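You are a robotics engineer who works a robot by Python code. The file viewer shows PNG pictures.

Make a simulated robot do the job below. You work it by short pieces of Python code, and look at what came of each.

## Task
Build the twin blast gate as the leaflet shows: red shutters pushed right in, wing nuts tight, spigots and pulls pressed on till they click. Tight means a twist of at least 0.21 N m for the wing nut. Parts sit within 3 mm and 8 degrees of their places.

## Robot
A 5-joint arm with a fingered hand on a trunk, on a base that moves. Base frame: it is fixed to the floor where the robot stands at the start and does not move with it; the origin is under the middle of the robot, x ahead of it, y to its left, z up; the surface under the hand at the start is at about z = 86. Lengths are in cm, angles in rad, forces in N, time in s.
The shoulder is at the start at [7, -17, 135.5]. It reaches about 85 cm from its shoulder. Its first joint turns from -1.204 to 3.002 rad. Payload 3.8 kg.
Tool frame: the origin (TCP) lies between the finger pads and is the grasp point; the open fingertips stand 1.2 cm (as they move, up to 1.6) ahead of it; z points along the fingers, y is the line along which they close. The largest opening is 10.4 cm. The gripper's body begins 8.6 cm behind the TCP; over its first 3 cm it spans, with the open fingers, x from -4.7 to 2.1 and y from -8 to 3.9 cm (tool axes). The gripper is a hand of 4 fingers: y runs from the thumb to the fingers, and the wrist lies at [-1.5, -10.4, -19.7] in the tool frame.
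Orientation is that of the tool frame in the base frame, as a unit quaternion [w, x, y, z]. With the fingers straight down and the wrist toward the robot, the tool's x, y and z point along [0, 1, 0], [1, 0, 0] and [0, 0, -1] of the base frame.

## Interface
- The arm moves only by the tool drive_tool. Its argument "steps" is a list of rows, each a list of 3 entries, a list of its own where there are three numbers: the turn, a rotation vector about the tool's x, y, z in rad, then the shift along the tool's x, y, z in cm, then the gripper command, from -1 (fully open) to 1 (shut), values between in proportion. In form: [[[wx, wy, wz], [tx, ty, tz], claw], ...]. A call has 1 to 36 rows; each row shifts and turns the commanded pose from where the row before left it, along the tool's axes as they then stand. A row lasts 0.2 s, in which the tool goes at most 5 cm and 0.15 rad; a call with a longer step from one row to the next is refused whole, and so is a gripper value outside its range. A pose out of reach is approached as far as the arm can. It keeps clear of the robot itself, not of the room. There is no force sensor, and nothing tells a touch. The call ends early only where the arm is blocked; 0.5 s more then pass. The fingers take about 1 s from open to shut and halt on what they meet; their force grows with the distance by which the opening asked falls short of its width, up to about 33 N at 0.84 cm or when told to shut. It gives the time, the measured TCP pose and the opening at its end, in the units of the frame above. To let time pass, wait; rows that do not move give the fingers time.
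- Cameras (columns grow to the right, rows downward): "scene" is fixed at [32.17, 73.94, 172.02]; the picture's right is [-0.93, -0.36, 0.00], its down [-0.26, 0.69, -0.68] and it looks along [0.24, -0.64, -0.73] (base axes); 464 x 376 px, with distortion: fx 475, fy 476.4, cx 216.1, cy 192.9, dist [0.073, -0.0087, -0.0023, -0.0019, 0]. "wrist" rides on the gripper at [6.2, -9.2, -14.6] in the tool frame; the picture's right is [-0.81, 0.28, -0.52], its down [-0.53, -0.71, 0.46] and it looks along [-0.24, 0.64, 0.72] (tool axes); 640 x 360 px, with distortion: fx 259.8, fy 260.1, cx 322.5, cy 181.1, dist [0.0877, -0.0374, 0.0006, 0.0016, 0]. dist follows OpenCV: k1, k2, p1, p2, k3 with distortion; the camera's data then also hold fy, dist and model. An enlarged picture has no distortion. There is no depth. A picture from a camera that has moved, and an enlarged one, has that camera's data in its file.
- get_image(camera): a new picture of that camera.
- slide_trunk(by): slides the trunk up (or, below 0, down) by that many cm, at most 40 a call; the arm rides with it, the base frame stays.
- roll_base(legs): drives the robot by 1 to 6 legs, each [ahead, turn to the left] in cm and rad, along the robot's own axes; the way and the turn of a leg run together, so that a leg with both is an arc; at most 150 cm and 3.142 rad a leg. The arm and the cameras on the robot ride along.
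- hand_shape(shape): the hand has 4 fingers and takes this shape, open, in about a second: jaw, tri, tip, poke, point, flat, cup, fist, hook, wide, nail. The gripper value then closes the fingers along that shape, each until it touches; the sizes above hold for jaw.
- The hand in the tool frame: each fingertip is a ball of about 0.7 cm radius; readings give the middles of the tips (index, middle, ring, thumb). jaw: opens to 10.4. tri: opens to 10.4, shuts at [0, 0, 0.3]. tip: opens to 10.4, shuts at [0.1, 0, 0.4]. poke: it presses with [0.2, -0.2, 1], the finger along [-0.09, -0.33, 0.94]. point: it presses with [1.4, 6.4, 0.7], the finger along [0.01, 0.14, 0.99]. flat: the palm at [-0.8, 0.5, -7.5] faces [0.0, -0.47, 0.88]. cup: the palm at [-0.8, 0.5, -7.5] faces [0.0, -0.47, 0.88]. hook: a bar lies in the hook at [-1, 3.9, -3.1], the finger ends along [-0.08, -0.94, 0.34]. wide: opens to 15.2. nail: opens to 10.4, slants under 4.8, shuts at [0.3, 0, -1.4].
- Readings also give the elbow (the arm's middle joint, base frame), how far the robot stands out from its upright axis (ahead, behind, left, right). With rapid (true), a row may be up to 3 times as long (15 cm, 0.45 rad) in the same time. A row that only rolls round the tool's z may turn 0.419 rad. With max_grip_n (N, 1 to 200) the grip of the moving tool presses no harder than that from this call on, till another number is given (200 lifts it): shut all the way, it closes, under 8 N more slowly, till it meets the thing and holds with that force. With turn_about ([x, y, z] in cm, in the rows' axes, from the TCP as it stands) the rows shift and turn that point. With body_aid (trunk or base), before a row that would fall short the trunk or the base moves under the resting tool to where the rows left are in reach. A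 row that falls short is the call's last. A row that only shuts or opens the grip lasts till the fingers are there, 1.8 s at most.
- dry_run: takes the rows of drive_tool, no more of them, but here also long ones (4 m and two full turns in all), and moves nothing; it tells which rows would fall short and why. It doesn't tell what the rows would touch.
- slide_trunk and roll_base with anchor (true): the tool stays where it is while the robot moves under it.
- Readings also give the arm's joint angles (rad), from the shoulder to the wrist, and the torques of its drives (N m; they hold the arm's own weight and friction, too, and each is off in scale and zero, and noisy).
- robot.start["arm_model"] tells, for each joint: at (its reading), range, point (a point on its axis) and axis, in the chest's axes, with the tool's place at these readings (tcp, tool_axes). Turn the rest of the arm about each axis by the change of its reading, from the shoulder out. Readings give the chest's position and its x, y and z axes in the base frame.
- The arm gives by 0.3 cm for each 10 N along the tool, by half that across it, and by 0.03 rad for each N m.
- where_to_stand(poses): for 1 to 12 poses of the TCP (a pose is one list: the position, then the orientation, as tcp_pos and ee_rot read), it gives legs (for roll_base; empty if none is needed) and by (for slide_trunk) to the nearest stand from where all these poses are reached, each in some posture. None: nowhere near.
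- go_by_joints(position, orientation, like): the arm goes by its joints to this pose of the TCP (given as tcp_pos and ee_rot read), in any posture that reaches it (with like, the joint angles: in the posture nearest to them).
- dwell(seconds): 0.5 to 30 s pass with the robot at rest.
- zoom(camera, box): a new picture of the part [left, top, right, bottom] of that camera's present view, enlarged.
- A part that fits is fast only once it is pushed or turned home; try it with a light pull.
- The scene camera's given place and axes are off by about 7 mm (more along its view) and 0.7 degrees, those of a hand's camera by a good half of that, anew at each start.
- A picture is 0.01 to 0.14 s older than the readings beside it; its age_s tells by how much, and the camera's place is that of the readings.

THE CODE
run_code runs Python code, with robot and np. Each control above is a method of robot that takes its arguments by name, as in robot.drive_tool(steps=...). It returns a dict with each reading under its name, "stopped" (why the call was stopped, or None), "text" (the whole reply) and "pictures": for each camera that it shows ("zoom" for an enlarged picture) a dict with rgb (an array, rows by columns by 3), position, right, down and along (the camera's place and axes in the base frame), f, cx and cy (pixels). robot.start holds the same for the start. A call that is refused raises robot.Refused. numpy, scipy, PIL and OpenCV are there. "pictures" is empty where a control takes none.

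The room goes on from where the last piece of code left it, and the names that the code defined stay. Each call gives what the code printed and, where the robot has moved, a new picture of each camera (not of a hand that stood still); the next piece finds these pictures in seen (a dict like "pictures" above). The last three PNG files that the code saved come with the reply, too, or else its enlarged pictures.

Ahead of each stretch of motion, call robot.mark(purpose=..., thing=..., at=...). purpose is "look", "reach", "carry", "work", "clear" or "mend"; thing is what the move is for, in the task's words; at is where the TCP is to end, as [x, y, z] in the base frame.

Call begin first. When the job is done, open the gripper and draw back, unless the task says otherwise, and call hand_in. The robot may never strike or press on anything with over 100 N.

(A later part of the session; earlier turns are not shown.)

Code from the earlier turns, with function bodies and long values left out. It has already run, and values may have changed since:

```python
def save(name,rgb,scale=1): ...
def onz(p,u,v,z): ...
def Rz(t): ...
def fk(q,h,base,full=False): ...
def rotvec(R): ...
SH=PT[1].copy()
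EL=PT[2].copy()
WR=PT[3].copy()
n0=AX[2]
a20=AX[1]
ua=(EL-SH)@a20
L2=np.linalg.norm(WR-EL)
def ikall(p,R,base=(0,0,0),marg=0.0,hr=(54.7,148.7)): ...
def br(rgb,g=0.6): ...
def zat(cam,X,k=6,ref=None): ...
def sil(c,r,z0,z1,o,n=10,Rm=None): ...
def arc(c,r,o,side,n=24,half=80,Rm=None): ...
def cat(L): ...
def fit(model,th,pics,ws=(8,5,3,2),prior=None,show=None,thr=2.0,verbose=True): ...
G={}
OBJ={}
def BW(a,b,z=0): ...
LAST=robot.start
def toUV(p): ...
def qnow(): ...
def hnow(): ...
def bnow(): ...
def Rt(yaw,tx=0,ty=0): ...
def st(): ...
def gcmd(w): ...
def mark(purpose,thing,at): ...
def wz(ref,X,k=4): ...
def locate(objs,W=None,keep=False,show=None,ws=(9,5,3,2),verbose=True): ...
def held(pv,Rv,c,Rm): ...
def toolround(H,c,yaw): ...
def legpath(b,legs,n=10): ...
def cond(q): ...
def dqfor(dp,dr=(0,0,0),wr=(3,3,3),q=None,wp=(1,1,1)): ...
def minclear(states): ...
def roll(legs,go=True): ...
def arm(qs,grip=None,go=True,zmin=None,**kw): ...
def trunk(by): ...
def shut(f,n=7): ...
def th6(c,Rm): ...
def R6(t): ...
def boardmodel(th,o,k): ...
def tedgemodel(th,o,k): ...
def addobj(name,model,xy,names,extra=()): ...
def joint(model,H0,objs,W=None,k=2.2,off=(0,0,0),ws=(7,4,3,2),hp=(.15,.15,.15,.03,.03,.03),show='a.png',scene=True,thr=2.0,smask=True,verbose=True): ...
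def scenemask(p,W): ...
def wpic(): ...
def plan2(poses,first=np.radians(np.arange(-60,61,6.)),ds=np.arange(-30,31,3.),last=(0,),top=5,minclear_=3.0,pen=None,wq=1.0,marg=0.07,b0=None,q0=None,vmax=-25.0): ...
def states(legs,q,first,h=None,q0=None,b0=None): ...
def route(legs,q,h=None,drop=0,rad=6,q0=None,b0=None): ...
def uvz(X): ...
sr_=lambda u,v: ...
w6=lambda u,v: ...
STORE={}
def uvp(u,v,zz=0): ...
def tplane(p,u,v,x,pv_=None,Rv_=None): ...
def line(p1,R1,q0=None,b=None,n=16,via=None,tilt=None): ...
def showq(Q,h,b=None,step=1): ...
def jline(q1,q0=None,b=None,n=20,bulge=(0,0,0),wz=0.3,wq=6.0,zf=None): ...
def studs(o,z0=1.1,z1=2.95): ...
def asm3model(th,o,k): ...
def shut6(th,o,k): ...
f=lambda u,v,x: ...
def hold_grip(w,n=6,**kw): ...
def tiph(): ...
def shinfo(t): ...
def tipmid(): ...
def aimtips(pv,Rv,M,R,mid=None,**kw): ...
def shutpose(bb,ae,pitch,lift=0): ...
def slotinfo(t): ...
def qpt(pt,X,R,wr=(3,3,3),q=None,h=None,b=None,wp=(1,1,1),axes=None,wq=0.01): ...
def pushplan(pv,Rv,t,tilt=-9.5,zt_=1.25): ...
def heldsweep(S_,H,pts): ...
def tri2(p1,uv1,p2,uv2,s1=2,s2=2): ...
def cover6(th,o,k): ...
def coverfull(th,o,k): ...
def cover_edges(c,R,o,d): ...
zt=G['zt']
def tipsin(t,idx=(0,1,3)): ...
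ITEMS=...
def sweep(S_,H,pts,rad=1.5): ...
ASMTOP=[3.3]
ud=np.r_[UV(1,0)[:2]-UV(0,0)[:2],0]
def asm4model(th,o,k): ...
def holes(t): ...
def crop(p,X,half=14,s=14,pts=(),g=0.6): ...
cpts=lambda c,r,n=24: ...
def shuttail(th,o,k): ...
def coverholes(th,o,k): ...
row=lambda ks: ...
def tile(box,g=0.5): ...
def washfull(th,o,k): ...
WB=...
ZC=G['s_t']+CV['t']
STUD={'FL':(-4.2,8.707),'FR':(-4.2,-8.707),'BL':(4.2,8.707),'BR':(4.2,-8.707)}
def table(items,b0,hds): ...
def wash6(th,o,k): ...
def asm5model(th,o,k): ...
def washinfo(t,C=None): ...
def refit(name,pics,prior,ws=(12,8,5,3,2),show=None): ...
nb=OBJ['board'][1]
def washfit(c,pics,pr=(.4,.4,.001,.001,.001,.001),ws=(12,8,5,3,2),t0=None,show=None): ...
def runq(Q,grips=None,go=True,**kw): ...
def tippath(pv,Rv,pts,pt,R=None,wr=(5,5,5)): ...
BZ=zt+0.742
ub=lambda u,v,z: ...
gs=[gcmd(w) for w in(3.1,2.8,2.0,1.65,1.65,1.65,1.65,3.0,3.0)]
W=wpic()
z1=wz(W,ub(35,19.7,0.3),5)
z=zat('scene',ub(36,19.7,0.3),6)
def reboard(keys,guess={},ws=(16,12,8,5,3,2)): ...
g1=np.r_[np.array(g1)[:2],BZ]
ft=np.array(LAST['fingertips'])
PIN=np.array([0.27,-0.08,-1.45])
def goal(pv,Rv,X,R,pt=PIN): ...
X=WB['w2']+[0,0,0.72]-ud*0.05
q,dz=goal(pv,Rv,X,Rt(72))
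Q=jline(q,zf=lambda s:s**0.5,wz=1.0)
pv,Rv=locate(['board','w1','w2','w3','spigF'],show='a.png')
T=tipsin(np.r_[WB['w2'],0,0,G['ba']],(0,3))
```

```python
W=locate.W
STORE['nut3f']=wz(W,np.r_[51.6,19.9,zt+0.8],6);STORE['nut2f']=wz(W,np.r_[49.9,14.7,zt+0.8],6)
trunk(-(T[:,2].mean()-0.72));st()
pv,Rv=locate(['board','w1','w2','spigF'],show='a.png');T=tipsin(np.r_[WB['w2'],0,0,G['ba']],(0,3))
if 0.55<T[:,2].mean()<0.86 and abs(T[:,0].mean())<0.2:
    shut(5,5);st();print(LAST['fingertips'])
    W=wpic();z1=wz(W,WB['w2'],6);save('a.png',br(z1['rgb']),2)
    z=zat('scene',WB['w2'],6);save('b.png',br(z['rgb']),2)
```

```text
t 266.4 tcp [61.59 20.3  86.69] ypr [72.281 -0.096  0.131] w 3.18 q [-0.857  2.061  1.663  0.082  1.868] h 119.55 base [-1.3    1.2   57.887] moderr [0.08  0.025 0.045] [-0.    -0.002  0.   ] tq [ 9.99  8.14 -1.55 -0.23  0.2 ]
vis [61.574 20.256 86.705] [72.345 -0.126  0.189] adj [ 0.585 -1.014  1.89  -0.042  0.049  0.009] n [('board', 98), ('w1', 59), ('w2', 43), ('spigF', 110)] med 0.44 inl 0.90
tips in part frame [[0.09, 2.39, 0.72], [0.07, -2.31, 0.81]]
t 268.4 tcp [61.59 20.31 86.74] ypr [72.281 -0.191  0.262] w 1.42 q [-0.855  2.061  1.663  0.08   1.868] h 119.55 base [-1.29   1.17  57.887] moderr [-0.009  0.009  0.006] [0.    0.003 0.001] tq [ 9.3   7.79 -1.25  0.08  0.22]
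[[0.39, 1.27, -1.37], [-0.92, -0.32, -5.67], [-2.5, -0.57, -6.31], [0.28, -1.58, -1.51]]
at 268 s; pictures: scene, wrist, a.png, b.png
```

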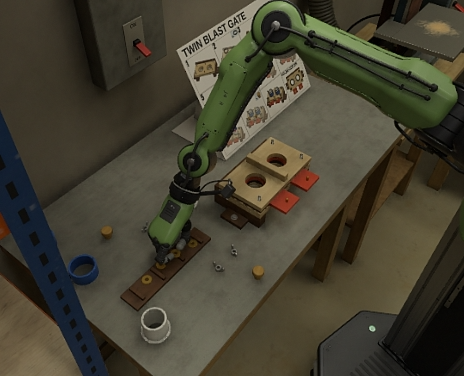

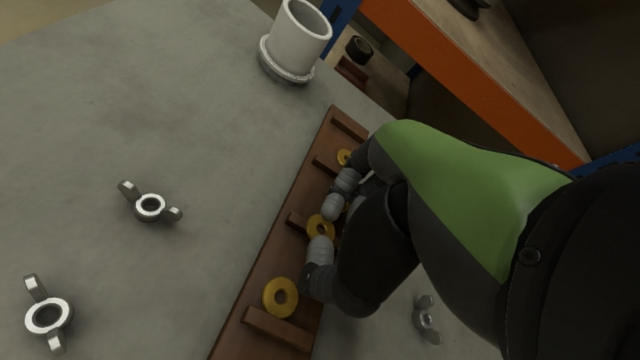

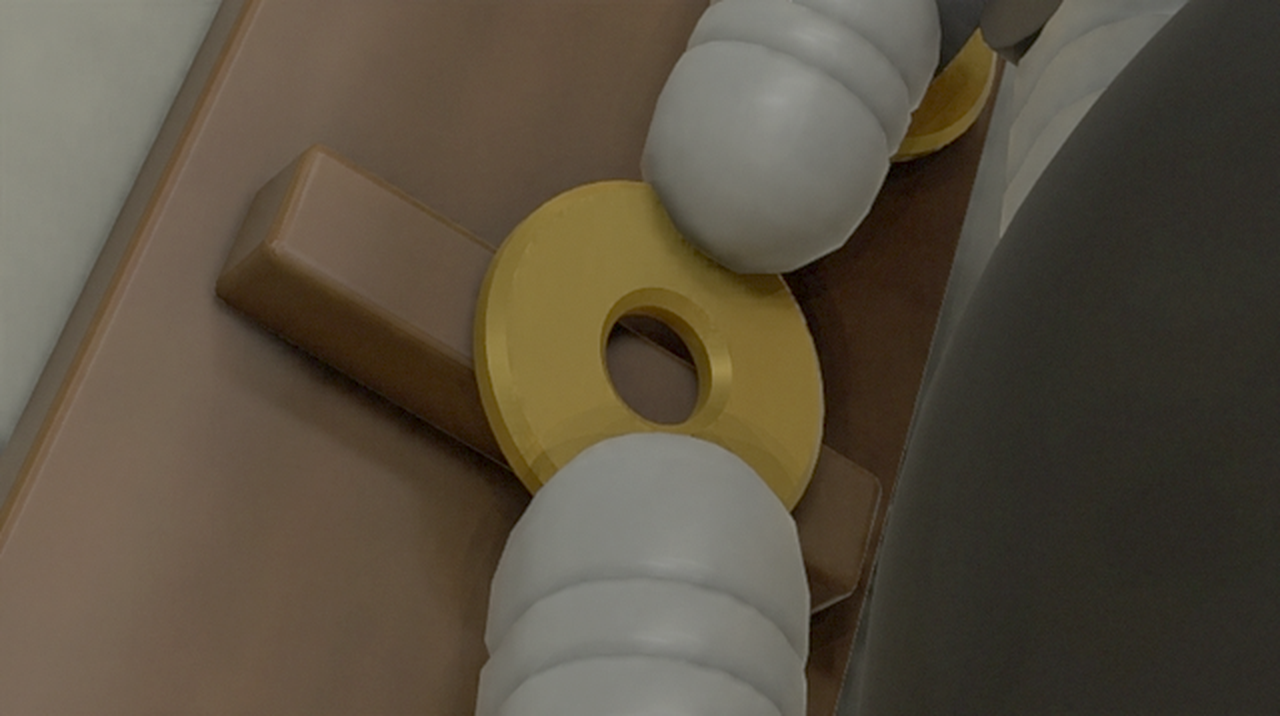

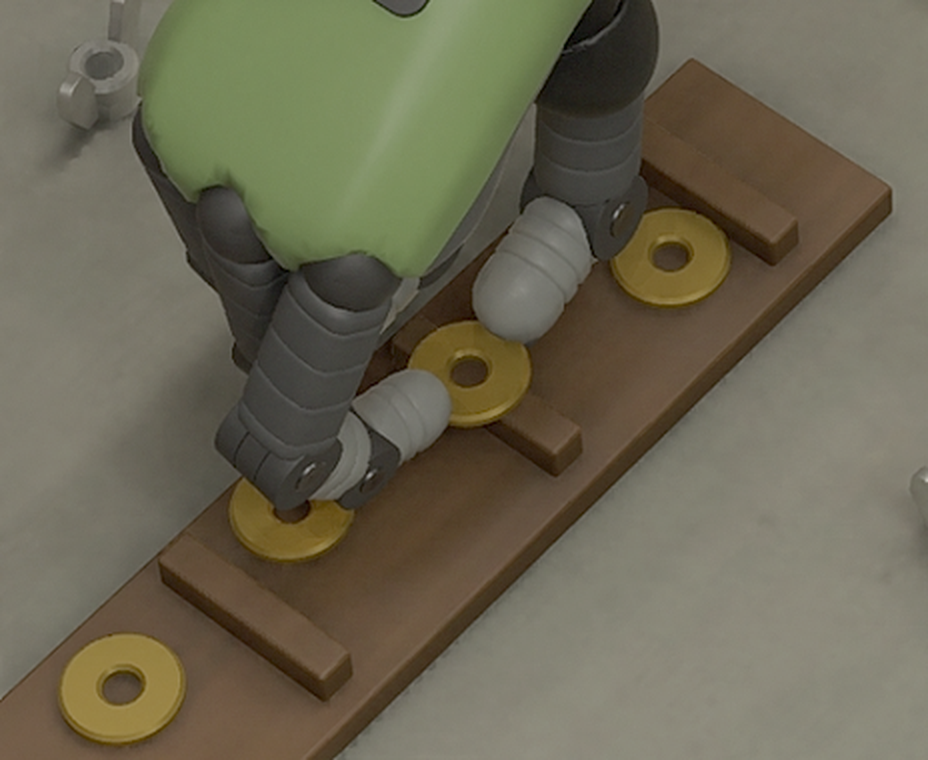

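```python
def capsules(pv,Rv):
    ft=np.array(LAST['fingertips']);i,tb=ft[0],ft[3];nail=LAST['shape']=='nail' and LAST['grip_width']<5.2
    dip=i+([0,1.55,-0.8] if nail else [0,0.55,-1.7]);pip=np.array([0.3,min(5.4,dip[1]+1.6),-4.05]);mcp=np.array([0.6,2.6,-7.2]);ip=tb+([0,-1.9,-1.1] if nail else [0,-0.8,-2.1]);tm=np.array([0.2,ip[1]*0.85,-5.8]);cm=np.array([0.2,-3.0,-9.5])
    C_=[(i,dip,0.8),(dip,pip,1.05),(pip,mcp,1.1),(tb,ip,0.85),(ip,tm,1.15),(tm,cm,1.9),([-0.9,3.2,-3.3],[-0.9,0.3,-3.1],1.1),([-0.9,3.2,-3.3],[-1,2.6,-7.5],1.1),([-2.6,3,-4.2],[-2.6,2.4,-8],1.1),([-2.6,3,-4.2],[-2.6,0,-4],1.1),([-1.1,1.2,-9.2],[-1.3,-6,-15],3.5)]
    return [(pv+Rv@np.array(a,float),pv+Rv@np.array(b,float),r) for a,b,r in C_]
def visible(P,o,caps):
    ok=np.ones(len(P),bool);D=P-o;L=np.linalg.norm(D,axis=1);D=D/L[:,None]
    for a,b,r in caps:
        for s in np.linspace(0,1,7):
            c=a+(b-a)*s;al=D@(c-o);d=np.linalg.norm((c-o)[None]-D*al[:,None],axis=1);ok&=~((d<r)&(al<L+0.35))
    return ok
def masked(model,t0,caps,extra=None):
    memo={}
    def m(th,o,k):
        P,T=model(th,o,k);key=tuple(np.round(o,1))
        if key not in memo: memo[key]=visible(model(t0,o,k)[0],o,caps)&(True if extra is None else extra(model(t0,o,k)[0],o))
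        return P[memo[key]],T[memo[key]]
    return m
def measure(model,H,objs,prior=(.3,.3,.3,.1,.1,.001),ws=(12,8,5,3,2),k=6,show='a.png',scene=True,showloc=None,off=(0,0,0)):
    pv,Rv=locate(objs,show=showloc,verbose=False);W=locate.W;t0=th6(pv+Rv@H[0],Rv@H[1])
    X=t0[:3]+R6(t0)@np.array(off);pics=[wz(W,X,k)]+([zat('scene',X,6)] if scene else [])
    out=fit(masked(model,t0,capsules(pv,Rv)),t0,pics,ws=ws,prior=list(prior),show=show);t=out[0] if isinstance(out,tuple) else out
    measure.pics=pics;return pv,Rv,t,held(pv,Rv,t[:3],R6(t))
HS=3.35
def studmodel(a,b): return lambda th,o,k:cat([sil(BW(a,b),0.293,ZC+0.45,HS-0.2,o,12),arc(BW(a,b,HS),0.22,o,'far',10,70)])
for k,(a,b) in STUD.items(): OBJ['s'+k]=(studmodel(a,b),['bx','by','bz'])
H=held(pv,Rv,WB['w2']-ud*0.1,np.eye(3))
pv,Rv,t,H=measure(wash6,H,['board','w1','spigF']);washinfo(t,WB['w2']);print(H[0])
def placeplan(H,stud,hd,yaw,hover=2.2,zf=None,**kw):
    c=BW(*STUD[stud],HS+hover);p,R=toolround(H,c,yaw);b=bnow().copy();b[2]=np.radians(hd)
    q,h=sorted(ikall(p,R,b,marg=0.05,hr=(100,148.5)),key=lambda x:np.linalg.norm(x[0]-qnow()))[0];legs=[(0,b[2]-bnow()[2])]
    Q=jline(q,zf=zf,**kw);S_=[(x,h,bnow()) for x in Q]+[(q,h,bb) for bb in legpath(bnow(),legs,14)]
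    print('q',q.round(2),'h %.1f lift %.1f'%(h,h-hnow()),np.round(cond(q),1),minclear(S_),sweep(S_,H,[(0,0,-0.2)],4))
    return Q,h,legs,p
ASMTOP[0]=4.0
Q,h,legs,p=placeplan(H,'BR',24,72)
```

```text
fit [61.221 20.207 87.418 -0.026  0.038 -0.   ] n 74 med 0.32 inl 0.88
tilt [-2.1  1.6] tips rel [[-0.09, 1.39, 0.79], [0.02, -1.47, 0.82]] ('off', array([-0.045, -0.092,  0.017]))
[ 0.324 -0.146 -0.637]
Traceback (most recent call last):
  File "code216", line 36, in <module>
    Q,h,legs,p=placeplan(H,'BR',24,72)
               ~~~~~~~~~^^^^^^^^^^^^^^
  File "code216", line 31, in placeplan
    q,h=sorted(ikall(p,R,b,marg=0.05,hr=(100,148.5)),key=lambda x:np.linalg.norm(x[0]-qnow()))[0];legs=[(0,b[2]-bnow()[2])]
               ~~~~~^^^^^^^^^^^^^^^^^^^^^^^^^^^^^^^^
  File "code8", line 23, in ikall
    f=ev(hs,s1,s2)[0]
      ~~^^^^^^^^^^
  File "code8", line 19, in ev
    E=ua*a2+ub*np.cross(n,a2)
            ~~^~~~~~~~~~~~~~~
TypeError: unsupported operand type(s) for *: 'function' and 'float'
at 268 s; pictures: a.png
```

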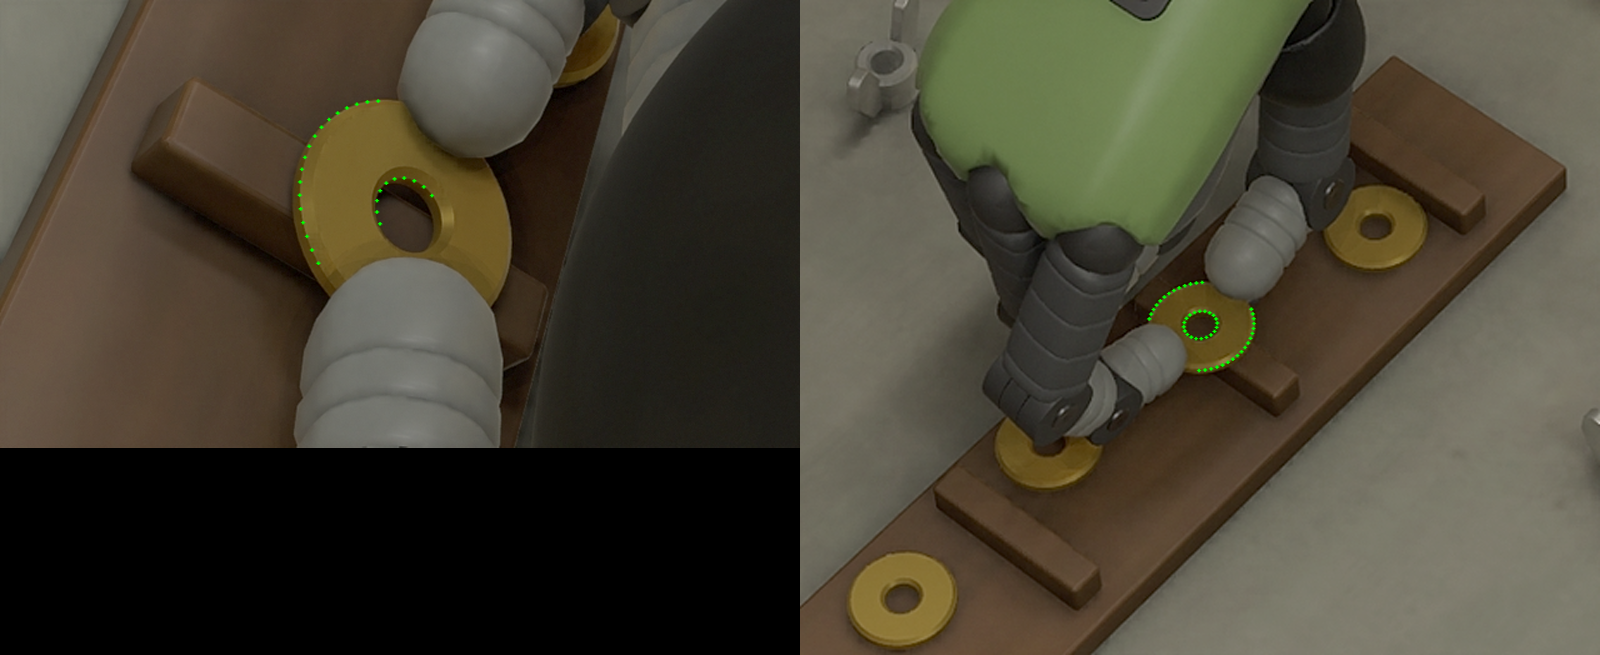

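```python
import inspect
print(type(ub), ua)
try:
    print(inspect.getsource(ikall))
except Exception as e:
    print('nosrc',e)
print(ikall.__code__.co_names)
print(robot.start['arm_model'])
st()
```

```text
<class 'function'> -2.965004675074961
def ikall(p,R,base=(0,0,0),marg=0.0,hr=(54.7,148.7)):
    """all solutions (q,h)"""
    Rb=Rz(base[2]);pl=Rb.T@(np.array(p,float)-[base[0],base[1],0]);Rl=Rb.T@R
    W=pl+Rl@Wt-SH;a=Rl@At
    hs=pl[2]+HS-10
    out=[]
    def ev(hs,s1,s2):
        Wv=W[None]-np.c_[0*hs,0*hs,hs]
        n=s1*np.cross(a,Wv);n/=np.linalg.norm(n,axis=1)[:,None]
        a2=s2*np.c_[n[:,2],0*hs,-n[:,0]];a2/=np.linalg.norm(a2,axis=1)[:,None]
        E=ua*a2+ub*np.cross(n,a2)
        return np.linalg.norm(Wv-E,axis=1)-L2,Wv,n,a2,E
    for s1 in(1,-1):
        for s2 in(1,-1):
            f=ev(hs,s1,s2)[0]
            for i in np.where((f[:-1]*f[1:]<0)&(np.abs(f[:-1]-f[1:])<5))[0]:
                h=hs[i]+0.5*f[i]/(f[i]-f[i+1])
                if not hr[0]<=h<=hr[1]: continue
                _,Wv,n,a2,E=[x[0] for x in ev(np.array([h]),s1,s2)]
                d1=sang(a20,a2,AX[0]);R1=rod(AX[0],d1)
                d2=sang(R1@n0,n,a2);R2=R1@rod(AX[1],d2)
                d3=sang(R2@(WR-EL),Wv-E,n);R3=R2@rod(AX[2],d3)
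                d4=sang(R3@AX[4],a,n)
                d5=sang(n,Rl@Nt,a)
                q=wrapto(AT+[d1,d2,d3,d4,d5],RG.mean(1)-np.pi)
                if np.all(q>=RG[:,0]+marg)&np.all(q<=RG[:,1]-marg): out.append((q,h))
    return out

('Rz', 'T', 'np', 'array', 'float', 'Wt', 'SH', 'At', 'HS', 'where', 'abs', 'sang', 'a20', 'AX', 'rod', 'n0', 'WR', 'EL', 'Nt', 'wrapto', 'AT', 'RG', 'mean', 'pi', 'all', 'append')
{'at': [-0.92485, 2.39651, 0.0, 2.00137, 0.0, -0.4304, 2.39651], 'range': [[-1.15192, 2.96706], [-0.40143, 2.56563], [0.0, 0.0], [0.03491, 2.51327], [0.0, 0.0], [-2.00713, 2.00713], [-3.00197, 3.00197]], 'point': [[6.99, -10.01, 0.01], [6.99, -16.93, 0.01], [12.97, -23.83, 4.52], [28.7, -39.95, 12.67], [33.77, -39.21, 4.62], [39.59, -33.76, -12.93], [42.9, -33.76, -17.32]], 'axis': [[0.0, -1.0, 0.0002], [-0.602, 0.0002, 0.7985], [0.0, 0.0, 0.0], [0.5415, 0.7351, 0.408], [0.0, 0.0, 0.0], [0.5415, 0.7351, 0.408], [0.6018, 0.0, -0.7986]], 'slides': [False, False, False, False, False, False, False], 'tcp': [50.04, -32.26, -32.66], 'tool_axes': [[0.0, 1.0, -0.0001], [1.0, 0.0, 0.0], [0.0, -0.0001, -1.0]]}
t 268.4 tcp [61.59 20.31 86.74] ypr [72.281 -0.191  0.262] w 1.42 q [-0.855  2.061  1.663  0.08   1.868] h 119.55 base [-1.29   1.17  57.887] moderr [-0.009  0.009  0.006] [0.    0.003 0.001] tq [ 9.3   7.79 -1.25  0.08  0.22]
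at 268 s; pictures: none, as the robot has not moved
```

```python
ubd=ub
print('HS',HS, 'SH',SH,'EL',EL,'WR',WR,'L2',L2,'n0',n0,'a20',a20)
ub=float((EL-SH)@np.cross(n0,a20)); print(ub)
names=[n for n,v in globals().items() if callable(v) and hasattr(v,'__code__')]
def allnames(c):
    s=set(c.co_names)
    for k in c.co_consts:
        if hasattr(k,'co_names'): s|=allnames(k)
    return s
print([n for n in names if 'HS' in allnames(globals()[n].__code__)])
print([n for n in names if 'ub' in allnames(globals()[n].__code__)])
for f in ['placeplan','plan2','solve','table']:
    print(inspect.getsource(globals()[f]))
```

```text
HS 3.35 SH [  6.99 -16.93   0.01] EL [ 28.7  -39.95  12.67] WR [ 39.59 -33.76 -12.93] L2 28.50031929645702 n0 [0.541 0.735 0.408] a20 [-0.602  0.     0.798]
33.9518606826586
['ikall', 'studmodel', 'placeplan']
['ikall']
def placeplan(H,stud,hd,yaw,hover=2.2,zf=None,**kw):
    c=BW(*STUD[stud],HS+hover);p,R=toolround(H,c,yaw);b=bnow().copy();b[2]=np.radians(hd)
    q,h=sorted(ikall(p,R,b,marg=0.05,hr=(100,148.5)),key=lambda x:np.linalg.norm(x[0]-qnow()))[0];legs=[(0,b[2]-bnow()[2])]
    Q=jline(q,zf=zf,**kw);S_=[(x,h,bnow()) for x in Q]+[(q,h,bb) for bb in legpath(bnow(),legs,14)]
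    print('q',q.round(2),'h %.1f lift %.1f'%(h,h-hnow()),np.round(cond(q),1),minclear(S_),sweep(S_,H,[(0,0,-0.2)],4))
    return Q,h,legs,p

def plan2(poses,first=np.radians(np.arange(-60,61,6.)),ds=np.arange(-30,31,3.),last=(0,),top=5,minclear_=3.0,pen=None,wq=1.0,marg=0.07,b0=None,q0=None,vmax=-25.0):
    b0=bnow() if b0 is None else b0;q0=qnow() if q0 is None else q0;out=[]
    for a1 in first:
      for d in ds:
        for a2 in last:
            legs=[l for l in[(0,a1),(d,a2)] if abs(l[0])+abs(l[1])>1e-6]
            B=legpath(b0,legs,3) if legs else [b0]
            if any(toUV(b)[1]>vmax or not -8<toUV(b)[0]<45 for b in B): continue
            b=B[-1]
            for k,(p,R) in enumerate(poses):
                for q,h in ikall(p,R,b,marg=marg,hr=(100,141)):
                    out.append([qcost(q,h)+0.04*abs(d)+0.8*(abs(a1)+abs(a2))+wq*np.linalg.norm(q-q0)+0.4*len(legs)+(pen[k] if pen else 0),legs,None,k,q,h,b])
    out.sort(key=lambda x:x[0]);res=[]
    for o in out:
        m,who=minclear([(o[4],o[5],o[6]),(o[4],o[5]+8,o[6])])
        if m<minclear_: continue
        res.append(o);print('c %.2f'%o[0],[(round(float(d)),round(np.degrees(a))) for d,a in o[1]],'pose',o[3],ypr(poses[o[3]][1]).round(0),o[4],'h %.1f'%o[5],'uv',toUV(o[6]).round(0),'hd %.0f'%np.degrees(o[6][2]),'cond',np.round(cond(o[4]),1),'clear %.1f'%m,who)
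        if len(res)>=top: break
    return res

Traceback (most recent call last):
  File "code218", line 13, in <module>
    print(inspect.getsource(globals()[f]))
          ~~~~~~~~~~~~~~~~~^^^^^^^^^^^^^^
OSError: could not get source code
at 268 s; pictures: none, as the robot has not moved
```

```python
src=inspect.getsource(ikall).replace('pl[2]+HS-10','np.arange(hr[0]-1,hr[1]+1,0.5)').replace('ua*a2+ub*','IK_UA*a2+IK_UB*')
IK_UA=ua;IK_UB=ub
exec(src,globals())
print(ikall(*fk(qnow(),hnow(),bnow()),bnow()), qnow(),hnow())
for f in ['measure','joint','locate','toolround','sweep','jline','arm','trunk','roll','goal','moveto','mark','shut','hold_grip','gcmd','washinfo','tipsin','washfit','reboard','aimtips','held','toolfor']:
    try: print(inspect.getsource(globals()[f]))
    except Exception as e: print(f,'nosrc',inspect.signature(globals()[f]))
```

```text
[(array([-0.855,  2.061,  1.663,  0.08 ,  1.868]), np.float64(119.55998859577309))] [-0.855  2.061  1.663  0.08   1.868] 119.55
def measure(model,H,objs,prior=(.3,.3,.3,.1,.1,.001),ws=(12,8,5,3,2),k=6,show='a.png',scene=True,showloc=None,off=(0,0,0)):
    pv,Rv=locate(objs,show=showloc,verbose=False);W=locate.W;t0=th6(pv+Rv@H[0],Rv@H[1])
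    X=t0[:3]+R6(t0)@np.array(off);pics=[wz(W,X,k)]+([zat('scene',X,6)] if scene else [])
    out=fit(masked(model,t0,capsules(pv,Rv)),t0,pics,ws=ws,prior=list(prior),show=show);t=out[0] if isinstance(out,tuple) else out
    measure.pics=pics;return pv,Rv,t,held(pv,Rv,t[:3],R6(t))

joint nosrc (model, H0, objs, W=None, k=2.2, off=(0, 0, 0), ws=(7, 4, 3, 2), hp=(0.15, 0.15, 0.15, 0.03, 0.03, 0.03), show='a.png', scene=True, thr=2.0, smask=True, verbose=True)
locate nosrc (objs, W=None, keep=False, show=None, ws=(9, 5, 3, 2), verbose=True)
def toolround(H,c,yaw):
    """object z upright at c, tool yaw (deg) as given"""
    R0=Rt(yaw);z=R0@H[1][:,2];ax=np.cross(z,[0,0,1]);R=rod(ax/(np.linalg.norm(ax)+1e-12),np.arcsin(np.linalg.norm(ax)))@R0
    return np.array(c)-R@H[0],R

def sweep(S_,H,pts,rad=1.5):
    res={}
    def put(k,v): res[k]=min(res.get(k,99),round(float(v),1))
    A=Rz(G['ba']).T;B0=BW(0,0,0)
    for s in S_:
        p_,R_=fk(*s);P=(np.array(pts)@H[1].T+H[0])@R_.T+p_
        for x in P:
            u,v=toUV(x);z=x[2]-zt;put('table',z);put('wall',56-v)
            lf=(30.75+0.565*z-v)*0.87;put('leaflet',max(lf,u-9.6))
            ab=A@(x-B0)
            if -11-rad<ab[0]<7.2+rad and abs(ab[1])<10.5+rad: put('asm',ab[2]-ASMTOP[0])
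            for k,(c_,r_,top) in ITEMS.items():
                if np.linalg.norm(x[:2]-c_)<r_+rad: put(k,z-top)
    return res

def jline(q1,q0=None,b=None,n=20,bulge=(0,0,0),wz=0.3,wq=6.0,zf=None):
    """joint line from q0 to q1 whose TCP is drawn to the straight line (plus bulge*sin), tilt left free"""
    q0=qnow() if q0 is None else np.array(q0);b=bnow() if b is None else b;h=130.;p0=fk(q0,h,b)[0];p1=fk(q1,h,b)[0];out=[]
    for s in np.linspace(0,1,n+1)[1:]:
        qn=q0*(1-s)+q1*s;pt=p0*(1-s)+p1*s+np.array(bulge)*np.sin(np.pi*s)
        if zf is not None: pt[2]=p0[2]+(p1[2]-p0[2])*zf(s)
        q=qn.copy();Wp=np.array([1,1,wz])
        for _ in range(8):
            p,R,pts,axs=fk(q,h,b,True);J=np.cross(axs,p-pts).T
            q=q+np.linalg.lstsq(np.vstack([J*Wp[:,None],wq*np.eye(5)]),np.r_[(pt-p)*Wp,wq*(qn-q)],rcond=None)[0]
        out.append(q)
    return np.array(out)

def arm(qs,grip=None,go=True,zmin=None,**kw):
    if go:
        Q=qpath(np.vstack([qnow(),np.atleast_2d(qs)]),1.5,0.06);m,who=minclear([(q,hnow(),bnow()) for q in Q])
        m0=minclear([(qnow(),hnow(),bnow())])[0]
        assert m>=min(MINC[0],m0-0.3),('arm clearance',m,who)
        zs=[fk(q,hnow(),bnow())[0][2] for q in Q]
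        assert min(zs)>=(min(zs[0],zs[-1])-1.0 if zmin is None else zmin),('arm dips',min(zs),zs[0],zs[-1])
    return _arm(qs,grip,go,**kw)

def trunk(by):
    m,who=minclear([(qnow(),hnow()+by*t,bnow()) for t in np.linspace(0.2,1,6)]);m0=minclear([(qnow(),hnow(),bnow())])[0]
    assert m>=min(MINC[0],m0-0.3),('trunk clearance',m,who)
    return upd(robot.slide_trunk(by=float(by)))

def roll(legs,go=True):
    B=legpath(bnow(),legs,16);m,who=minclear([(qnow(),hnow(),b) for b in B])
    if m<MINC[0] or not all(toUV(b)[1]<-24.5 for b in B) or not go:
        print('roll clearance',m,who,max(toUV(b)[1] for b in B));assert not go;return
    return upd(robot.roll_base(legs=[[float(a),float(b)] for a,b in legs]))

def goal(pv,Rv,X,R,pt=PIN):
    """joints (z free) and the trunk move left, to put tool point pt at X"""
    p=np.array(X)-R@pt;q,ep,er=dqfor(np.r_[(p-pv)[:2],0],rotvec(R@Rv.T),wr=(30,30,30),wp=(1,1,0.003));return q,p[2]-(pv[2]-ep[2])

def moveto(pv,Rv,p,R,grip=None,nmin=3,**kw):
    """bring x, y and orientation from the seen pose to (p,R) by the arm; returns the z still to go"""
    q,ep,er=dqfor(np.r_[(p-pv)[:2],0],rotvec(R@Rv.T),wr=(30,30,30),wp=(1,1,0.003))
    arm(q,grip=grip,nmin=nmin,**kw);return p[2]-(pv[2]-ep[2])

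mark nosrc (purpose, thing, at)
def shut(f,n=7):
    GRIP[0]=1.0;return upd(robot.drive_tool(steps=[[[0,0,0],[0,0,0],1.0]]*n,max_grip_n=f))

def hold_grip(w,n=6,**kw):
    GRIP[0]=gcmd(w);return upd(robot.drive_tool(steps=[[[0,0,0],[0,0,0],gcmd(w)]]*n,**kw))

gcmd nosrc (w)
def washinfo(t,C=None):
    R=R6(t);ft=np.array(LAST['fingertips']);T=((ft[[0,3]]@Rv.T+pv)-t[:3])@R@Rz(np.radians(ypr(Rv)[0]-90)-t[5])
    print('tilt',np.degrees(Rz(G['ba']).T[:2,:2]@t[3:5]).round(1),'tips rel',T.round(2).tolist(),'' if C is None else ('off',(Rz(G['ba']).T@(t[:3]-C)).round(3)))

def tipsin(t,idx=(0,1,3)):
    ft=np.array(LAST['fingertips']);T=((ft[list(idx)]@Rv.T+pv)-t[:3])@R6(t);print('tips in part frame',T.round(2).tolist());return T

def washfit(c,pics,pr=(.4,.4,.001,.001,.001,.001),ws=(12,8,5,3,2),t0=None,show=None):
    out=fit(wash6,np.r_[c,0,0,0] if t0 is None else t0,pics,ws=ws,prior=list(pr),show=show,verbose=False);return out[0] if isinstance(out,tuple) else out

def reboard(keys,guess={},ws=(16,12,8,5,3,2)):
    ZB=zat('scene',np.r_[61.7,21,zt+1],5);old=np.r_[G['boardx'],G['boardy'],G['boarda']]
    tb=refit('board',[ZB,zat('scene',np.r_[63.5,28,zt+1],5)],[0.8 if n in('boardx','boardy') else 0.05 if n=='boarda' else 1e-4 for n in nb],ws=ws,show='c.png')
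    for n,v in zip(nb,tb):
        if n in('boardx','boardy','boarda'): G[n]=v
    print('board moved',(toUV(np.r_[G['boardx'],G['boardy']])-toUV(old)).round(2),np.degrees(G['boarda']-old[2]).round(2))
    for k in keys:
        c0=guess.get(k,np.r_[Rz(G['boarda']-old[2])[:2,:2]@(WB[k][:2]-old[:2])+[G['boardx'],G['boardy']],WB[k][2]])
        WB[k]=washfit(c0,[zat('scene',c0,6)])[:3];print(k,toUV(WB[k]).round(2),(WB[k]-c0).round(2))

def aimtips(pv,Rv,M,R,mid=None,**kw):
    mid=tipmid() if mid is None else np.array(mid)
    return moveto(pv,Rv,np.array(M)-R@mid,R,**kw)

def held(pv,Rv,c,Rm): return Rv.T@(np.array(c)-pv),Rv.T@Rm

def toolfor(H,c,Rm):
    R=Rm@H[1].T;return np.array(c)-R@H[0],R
at 268 s; pictures: none, as the robot has not moved
```

```python
print(H[0], np.degrees(np.arccos(H[1][2,2])))
for s_,hd_ in [('BR',24),('BR',26),('BL',43),('FL',43)]:
    try: Q,h,legs,p=placeplan(H,s_,hd_,72); print(s_,hd_,p.round(2))
    except Exception as e: print(s_,hd_,repr(e))
print(STUD, ITEMS.keys())
r=robot.get_image(camera='scene'); from PIL import Image
Image.fromarray(r['pictures']['scene']['rgb']).resize((928,752)).save('a.png')
r=robot.get_image(camera='wrist'); Image.fromarray(r['pictures']['wrist']['rgb']).resize((1280,720)).save('b.png')
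```

```text
[ 0.324 -0.146 -0.637] 177.29300736818908
q [-0.88  1.9   1.81  0.26  1.22] h 133.1 lift 13.5 [1.  2.9] (np.float64(11.299490127143695), 'leaflet') {'table': 10.3, 'wall': 34.9, 'leaflet': 13.4, 'asm': 1.4}
BR 24 [ 50.94 -15.37  95.78]
q [-0.91  1.84  1.79  0.26  1.18] h 134.7 lift 15.2 [0.9 2.9] (np.float64(11.299546376014044), 'leaflet') {'table': 10.3, 'wall': 34.9, 'leaflet': 13.4, 'asm': 1.4}
BR 26 [ 50.94 -15.37  95.78]
q [-0.86  1.82  1.83  0.05  1.42] h 134.0 lift 14.4 [0.9 3. ] (np.float64(14.18052262170074), 'leaflet') {'table': 10.3, 'wall': 34.9, 'leaflet': 13.4, 'asm': 1.4}
BL 43 [56.32  1.19 95.78]
q [-0.88  1.78  2.12 -0.25  1.37] h 134.4 lift 14.8 [0.8 3.9] (np.float64(19.683106170595416), 'upright') {'table': 10.3, 'wall': 36.4, 'leaflet': 20.7, 'pull2': 7.8, 'asm': 1.4}
FL 43 [48.33  3.79 95.78]
{'FL': (-4.2, 8.707), 'FR': (-4.2, -8.707), 'BL': (4.2, 8.707), 'BR': (4.2, -8.707)} dict_keys(['spigB', 'spigF', 'slv1', 'slv2', 'pull1', 'pull2'])
at 268 s; pictures: a.png, b.png
```

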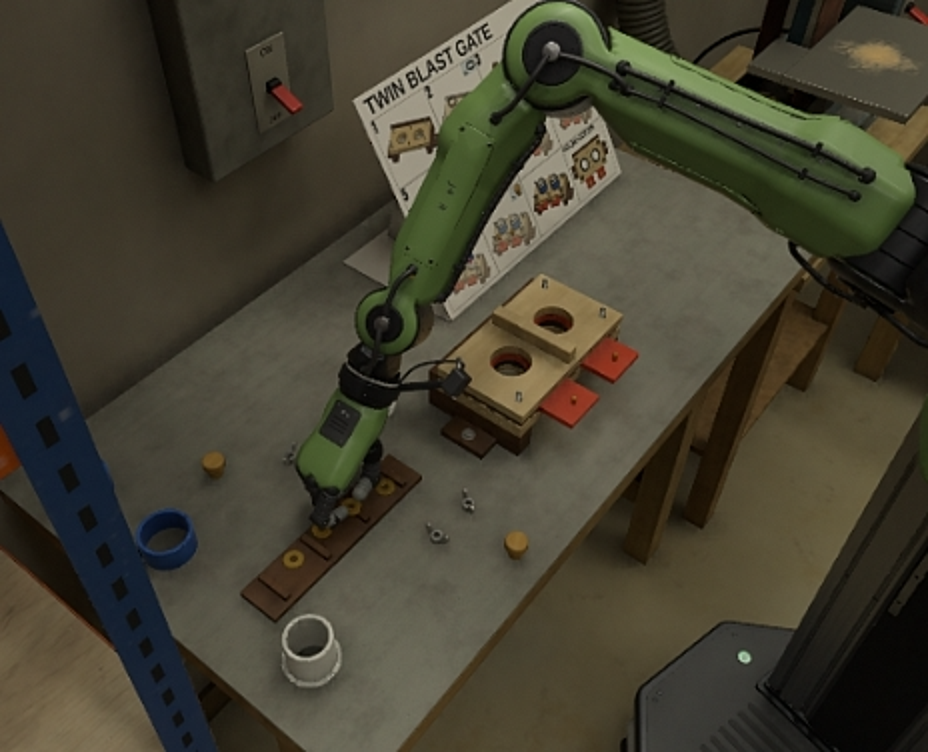

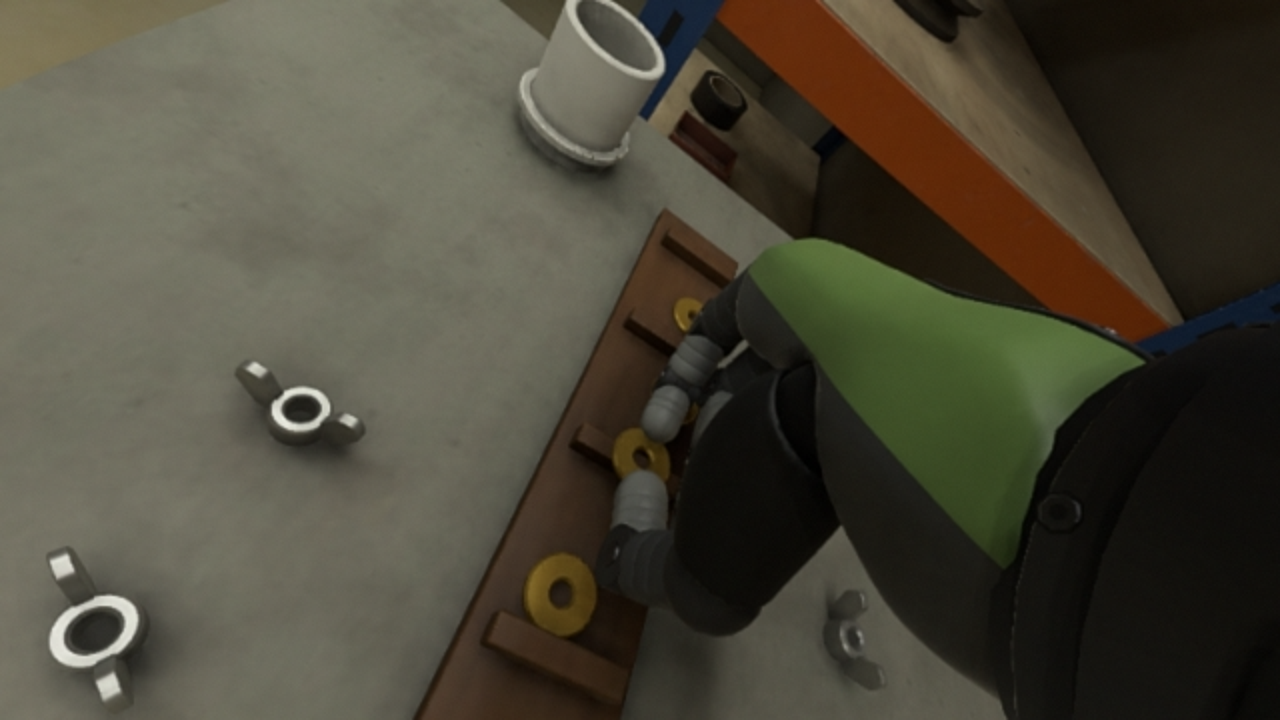

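```python
Q,h,legs,p=placeplan(H,'BR',24,72)
mark('carry','washer',p)
trunk(h-hnow());st()
pv,Rv,t,H2=measure(wash6,H,['board','w1','spigF'],k=6)
print(H2[0].round(3));washinfo(t)
```

```text
q [-0.88  1.9   1.81  0.26  1.22] h 133.1 lift 13.5 [1.  2.9] (np.float64(11.299490127143695), 'leaflet') {'table': 10.3, 'wall': 34.9, 'leaflet': 13.4, 'asm': 1.4}
t 270.6 tcp [ 61.53  20.26 100.11] ypr [72.281  0.018  0.113] w 1.26 q [-0.859  2.059  1.665  0.08   1.866] h 133.12 base [-1.11   1.26  57.887] moderr [-0.085  0.02   0.034] [-0.001 -0.002  0.   ] tq [10.84  9.15 -2.03 -0.03  0.29]
fit [ 61.17   20.09  100.64   -0.103  -0.047  -0.001] n 70 med 0.44 inl 0.81
[ 0.327 -0.194 -0.473]
tilt [-4.8 -4.4] tips rel [[0.12, 1.32, 1.09], [-0.01, -1.44, 0.96]]
at 271 s; pictures: scene, wrist, a.png
```

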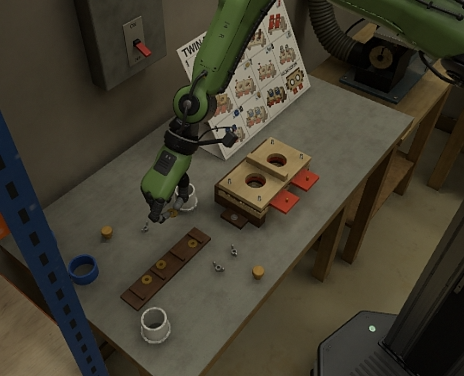

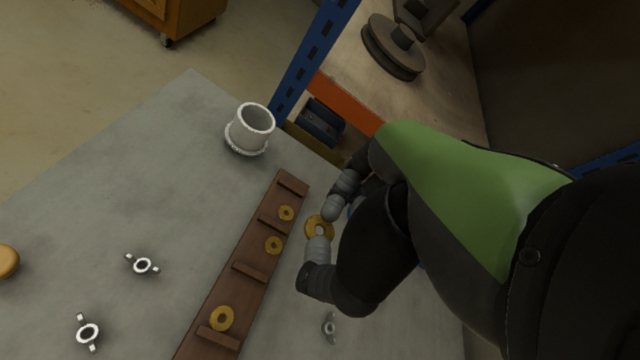

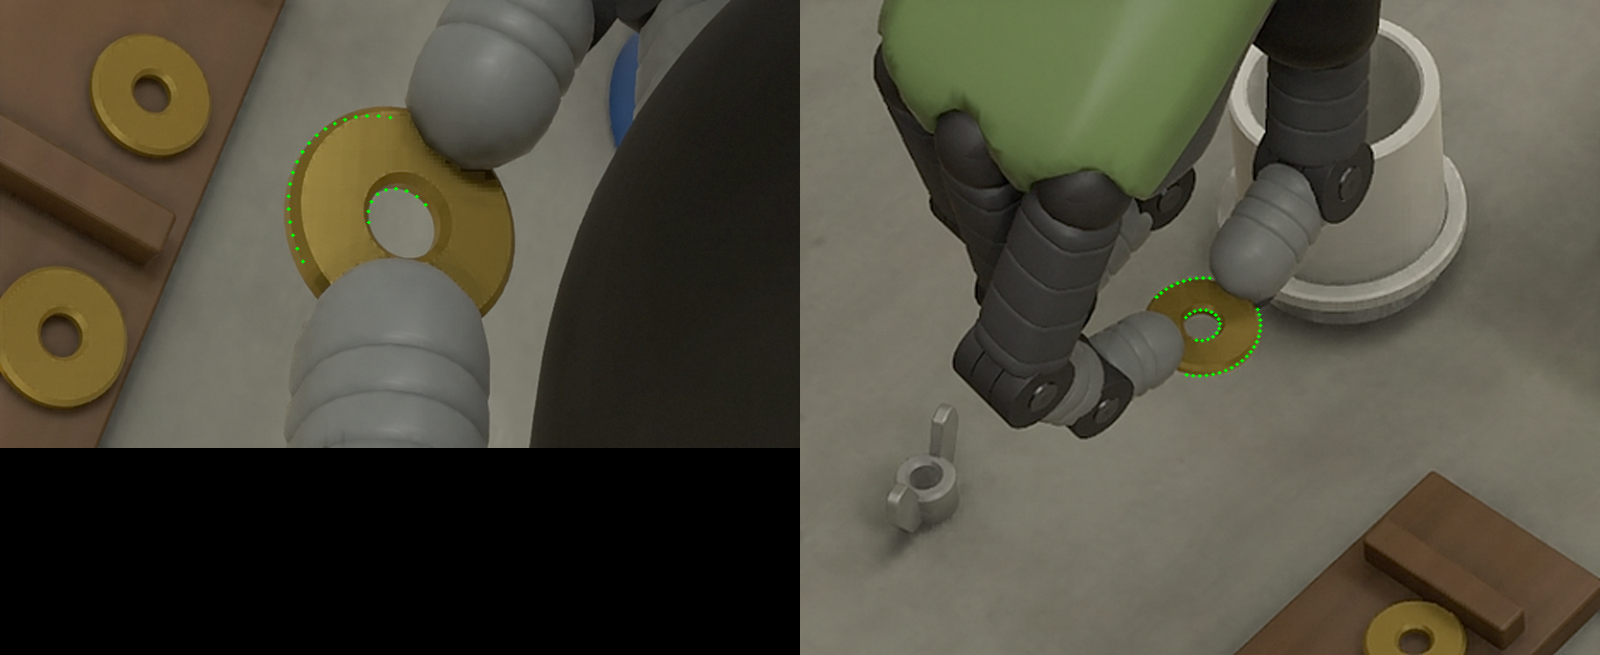

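```python
H=H2
Q,h,legs,p=placeplan(H,'BR',24,72)
arm(Q);roll(legs);st()
pv,Rv,t,H2=measure(wash6,H,['asm5','tailR','tailL','sBR','sFR','sFL','sBL'],k=6,showloc='b.png')
print(H2[0].round(3));washinfo(t,BW(*STUD['BR'],HS))
```

```text
q [-0.87  1.89  1.75  0.43  1.29] h 131.9 lift -1.2 [1.1 2.9] (np.float64(11.165565963200107), 'leaflet') {'table': 10.3, 'wall': 34.9, 'leaflet': 13.4, 'asm': 1.4}
t 274.5 tcp [ 50.9  -15.39  97.22] ypr [71.604 -4.582  4.69 ] w 1.26 q [-0.864  1.895  1.745  0.424  1.295] h 133.12 base [-1.15   1.29  24.066] moderr [-0.122 -0.228 -0.014] [-0.     0.002 -0.001] tq [ 8.17  9.23 -0.57  0.27  0.27]
fit [ 50.586 -15.442  97.696   0.048   0.054  -0.007] n 62 med 0.42 inl 0.79
[ 0.3   -0.144 -0.443]
tilt [1.6 3.8] tips rel [[-0.04, 1.38, 1.04], [-0.1, -1.46, 1.02]] ('off', array([ 0.027, -0.006,  3.497]))
at 275 s; pictures: scene, wrist, b.png, a.png
```

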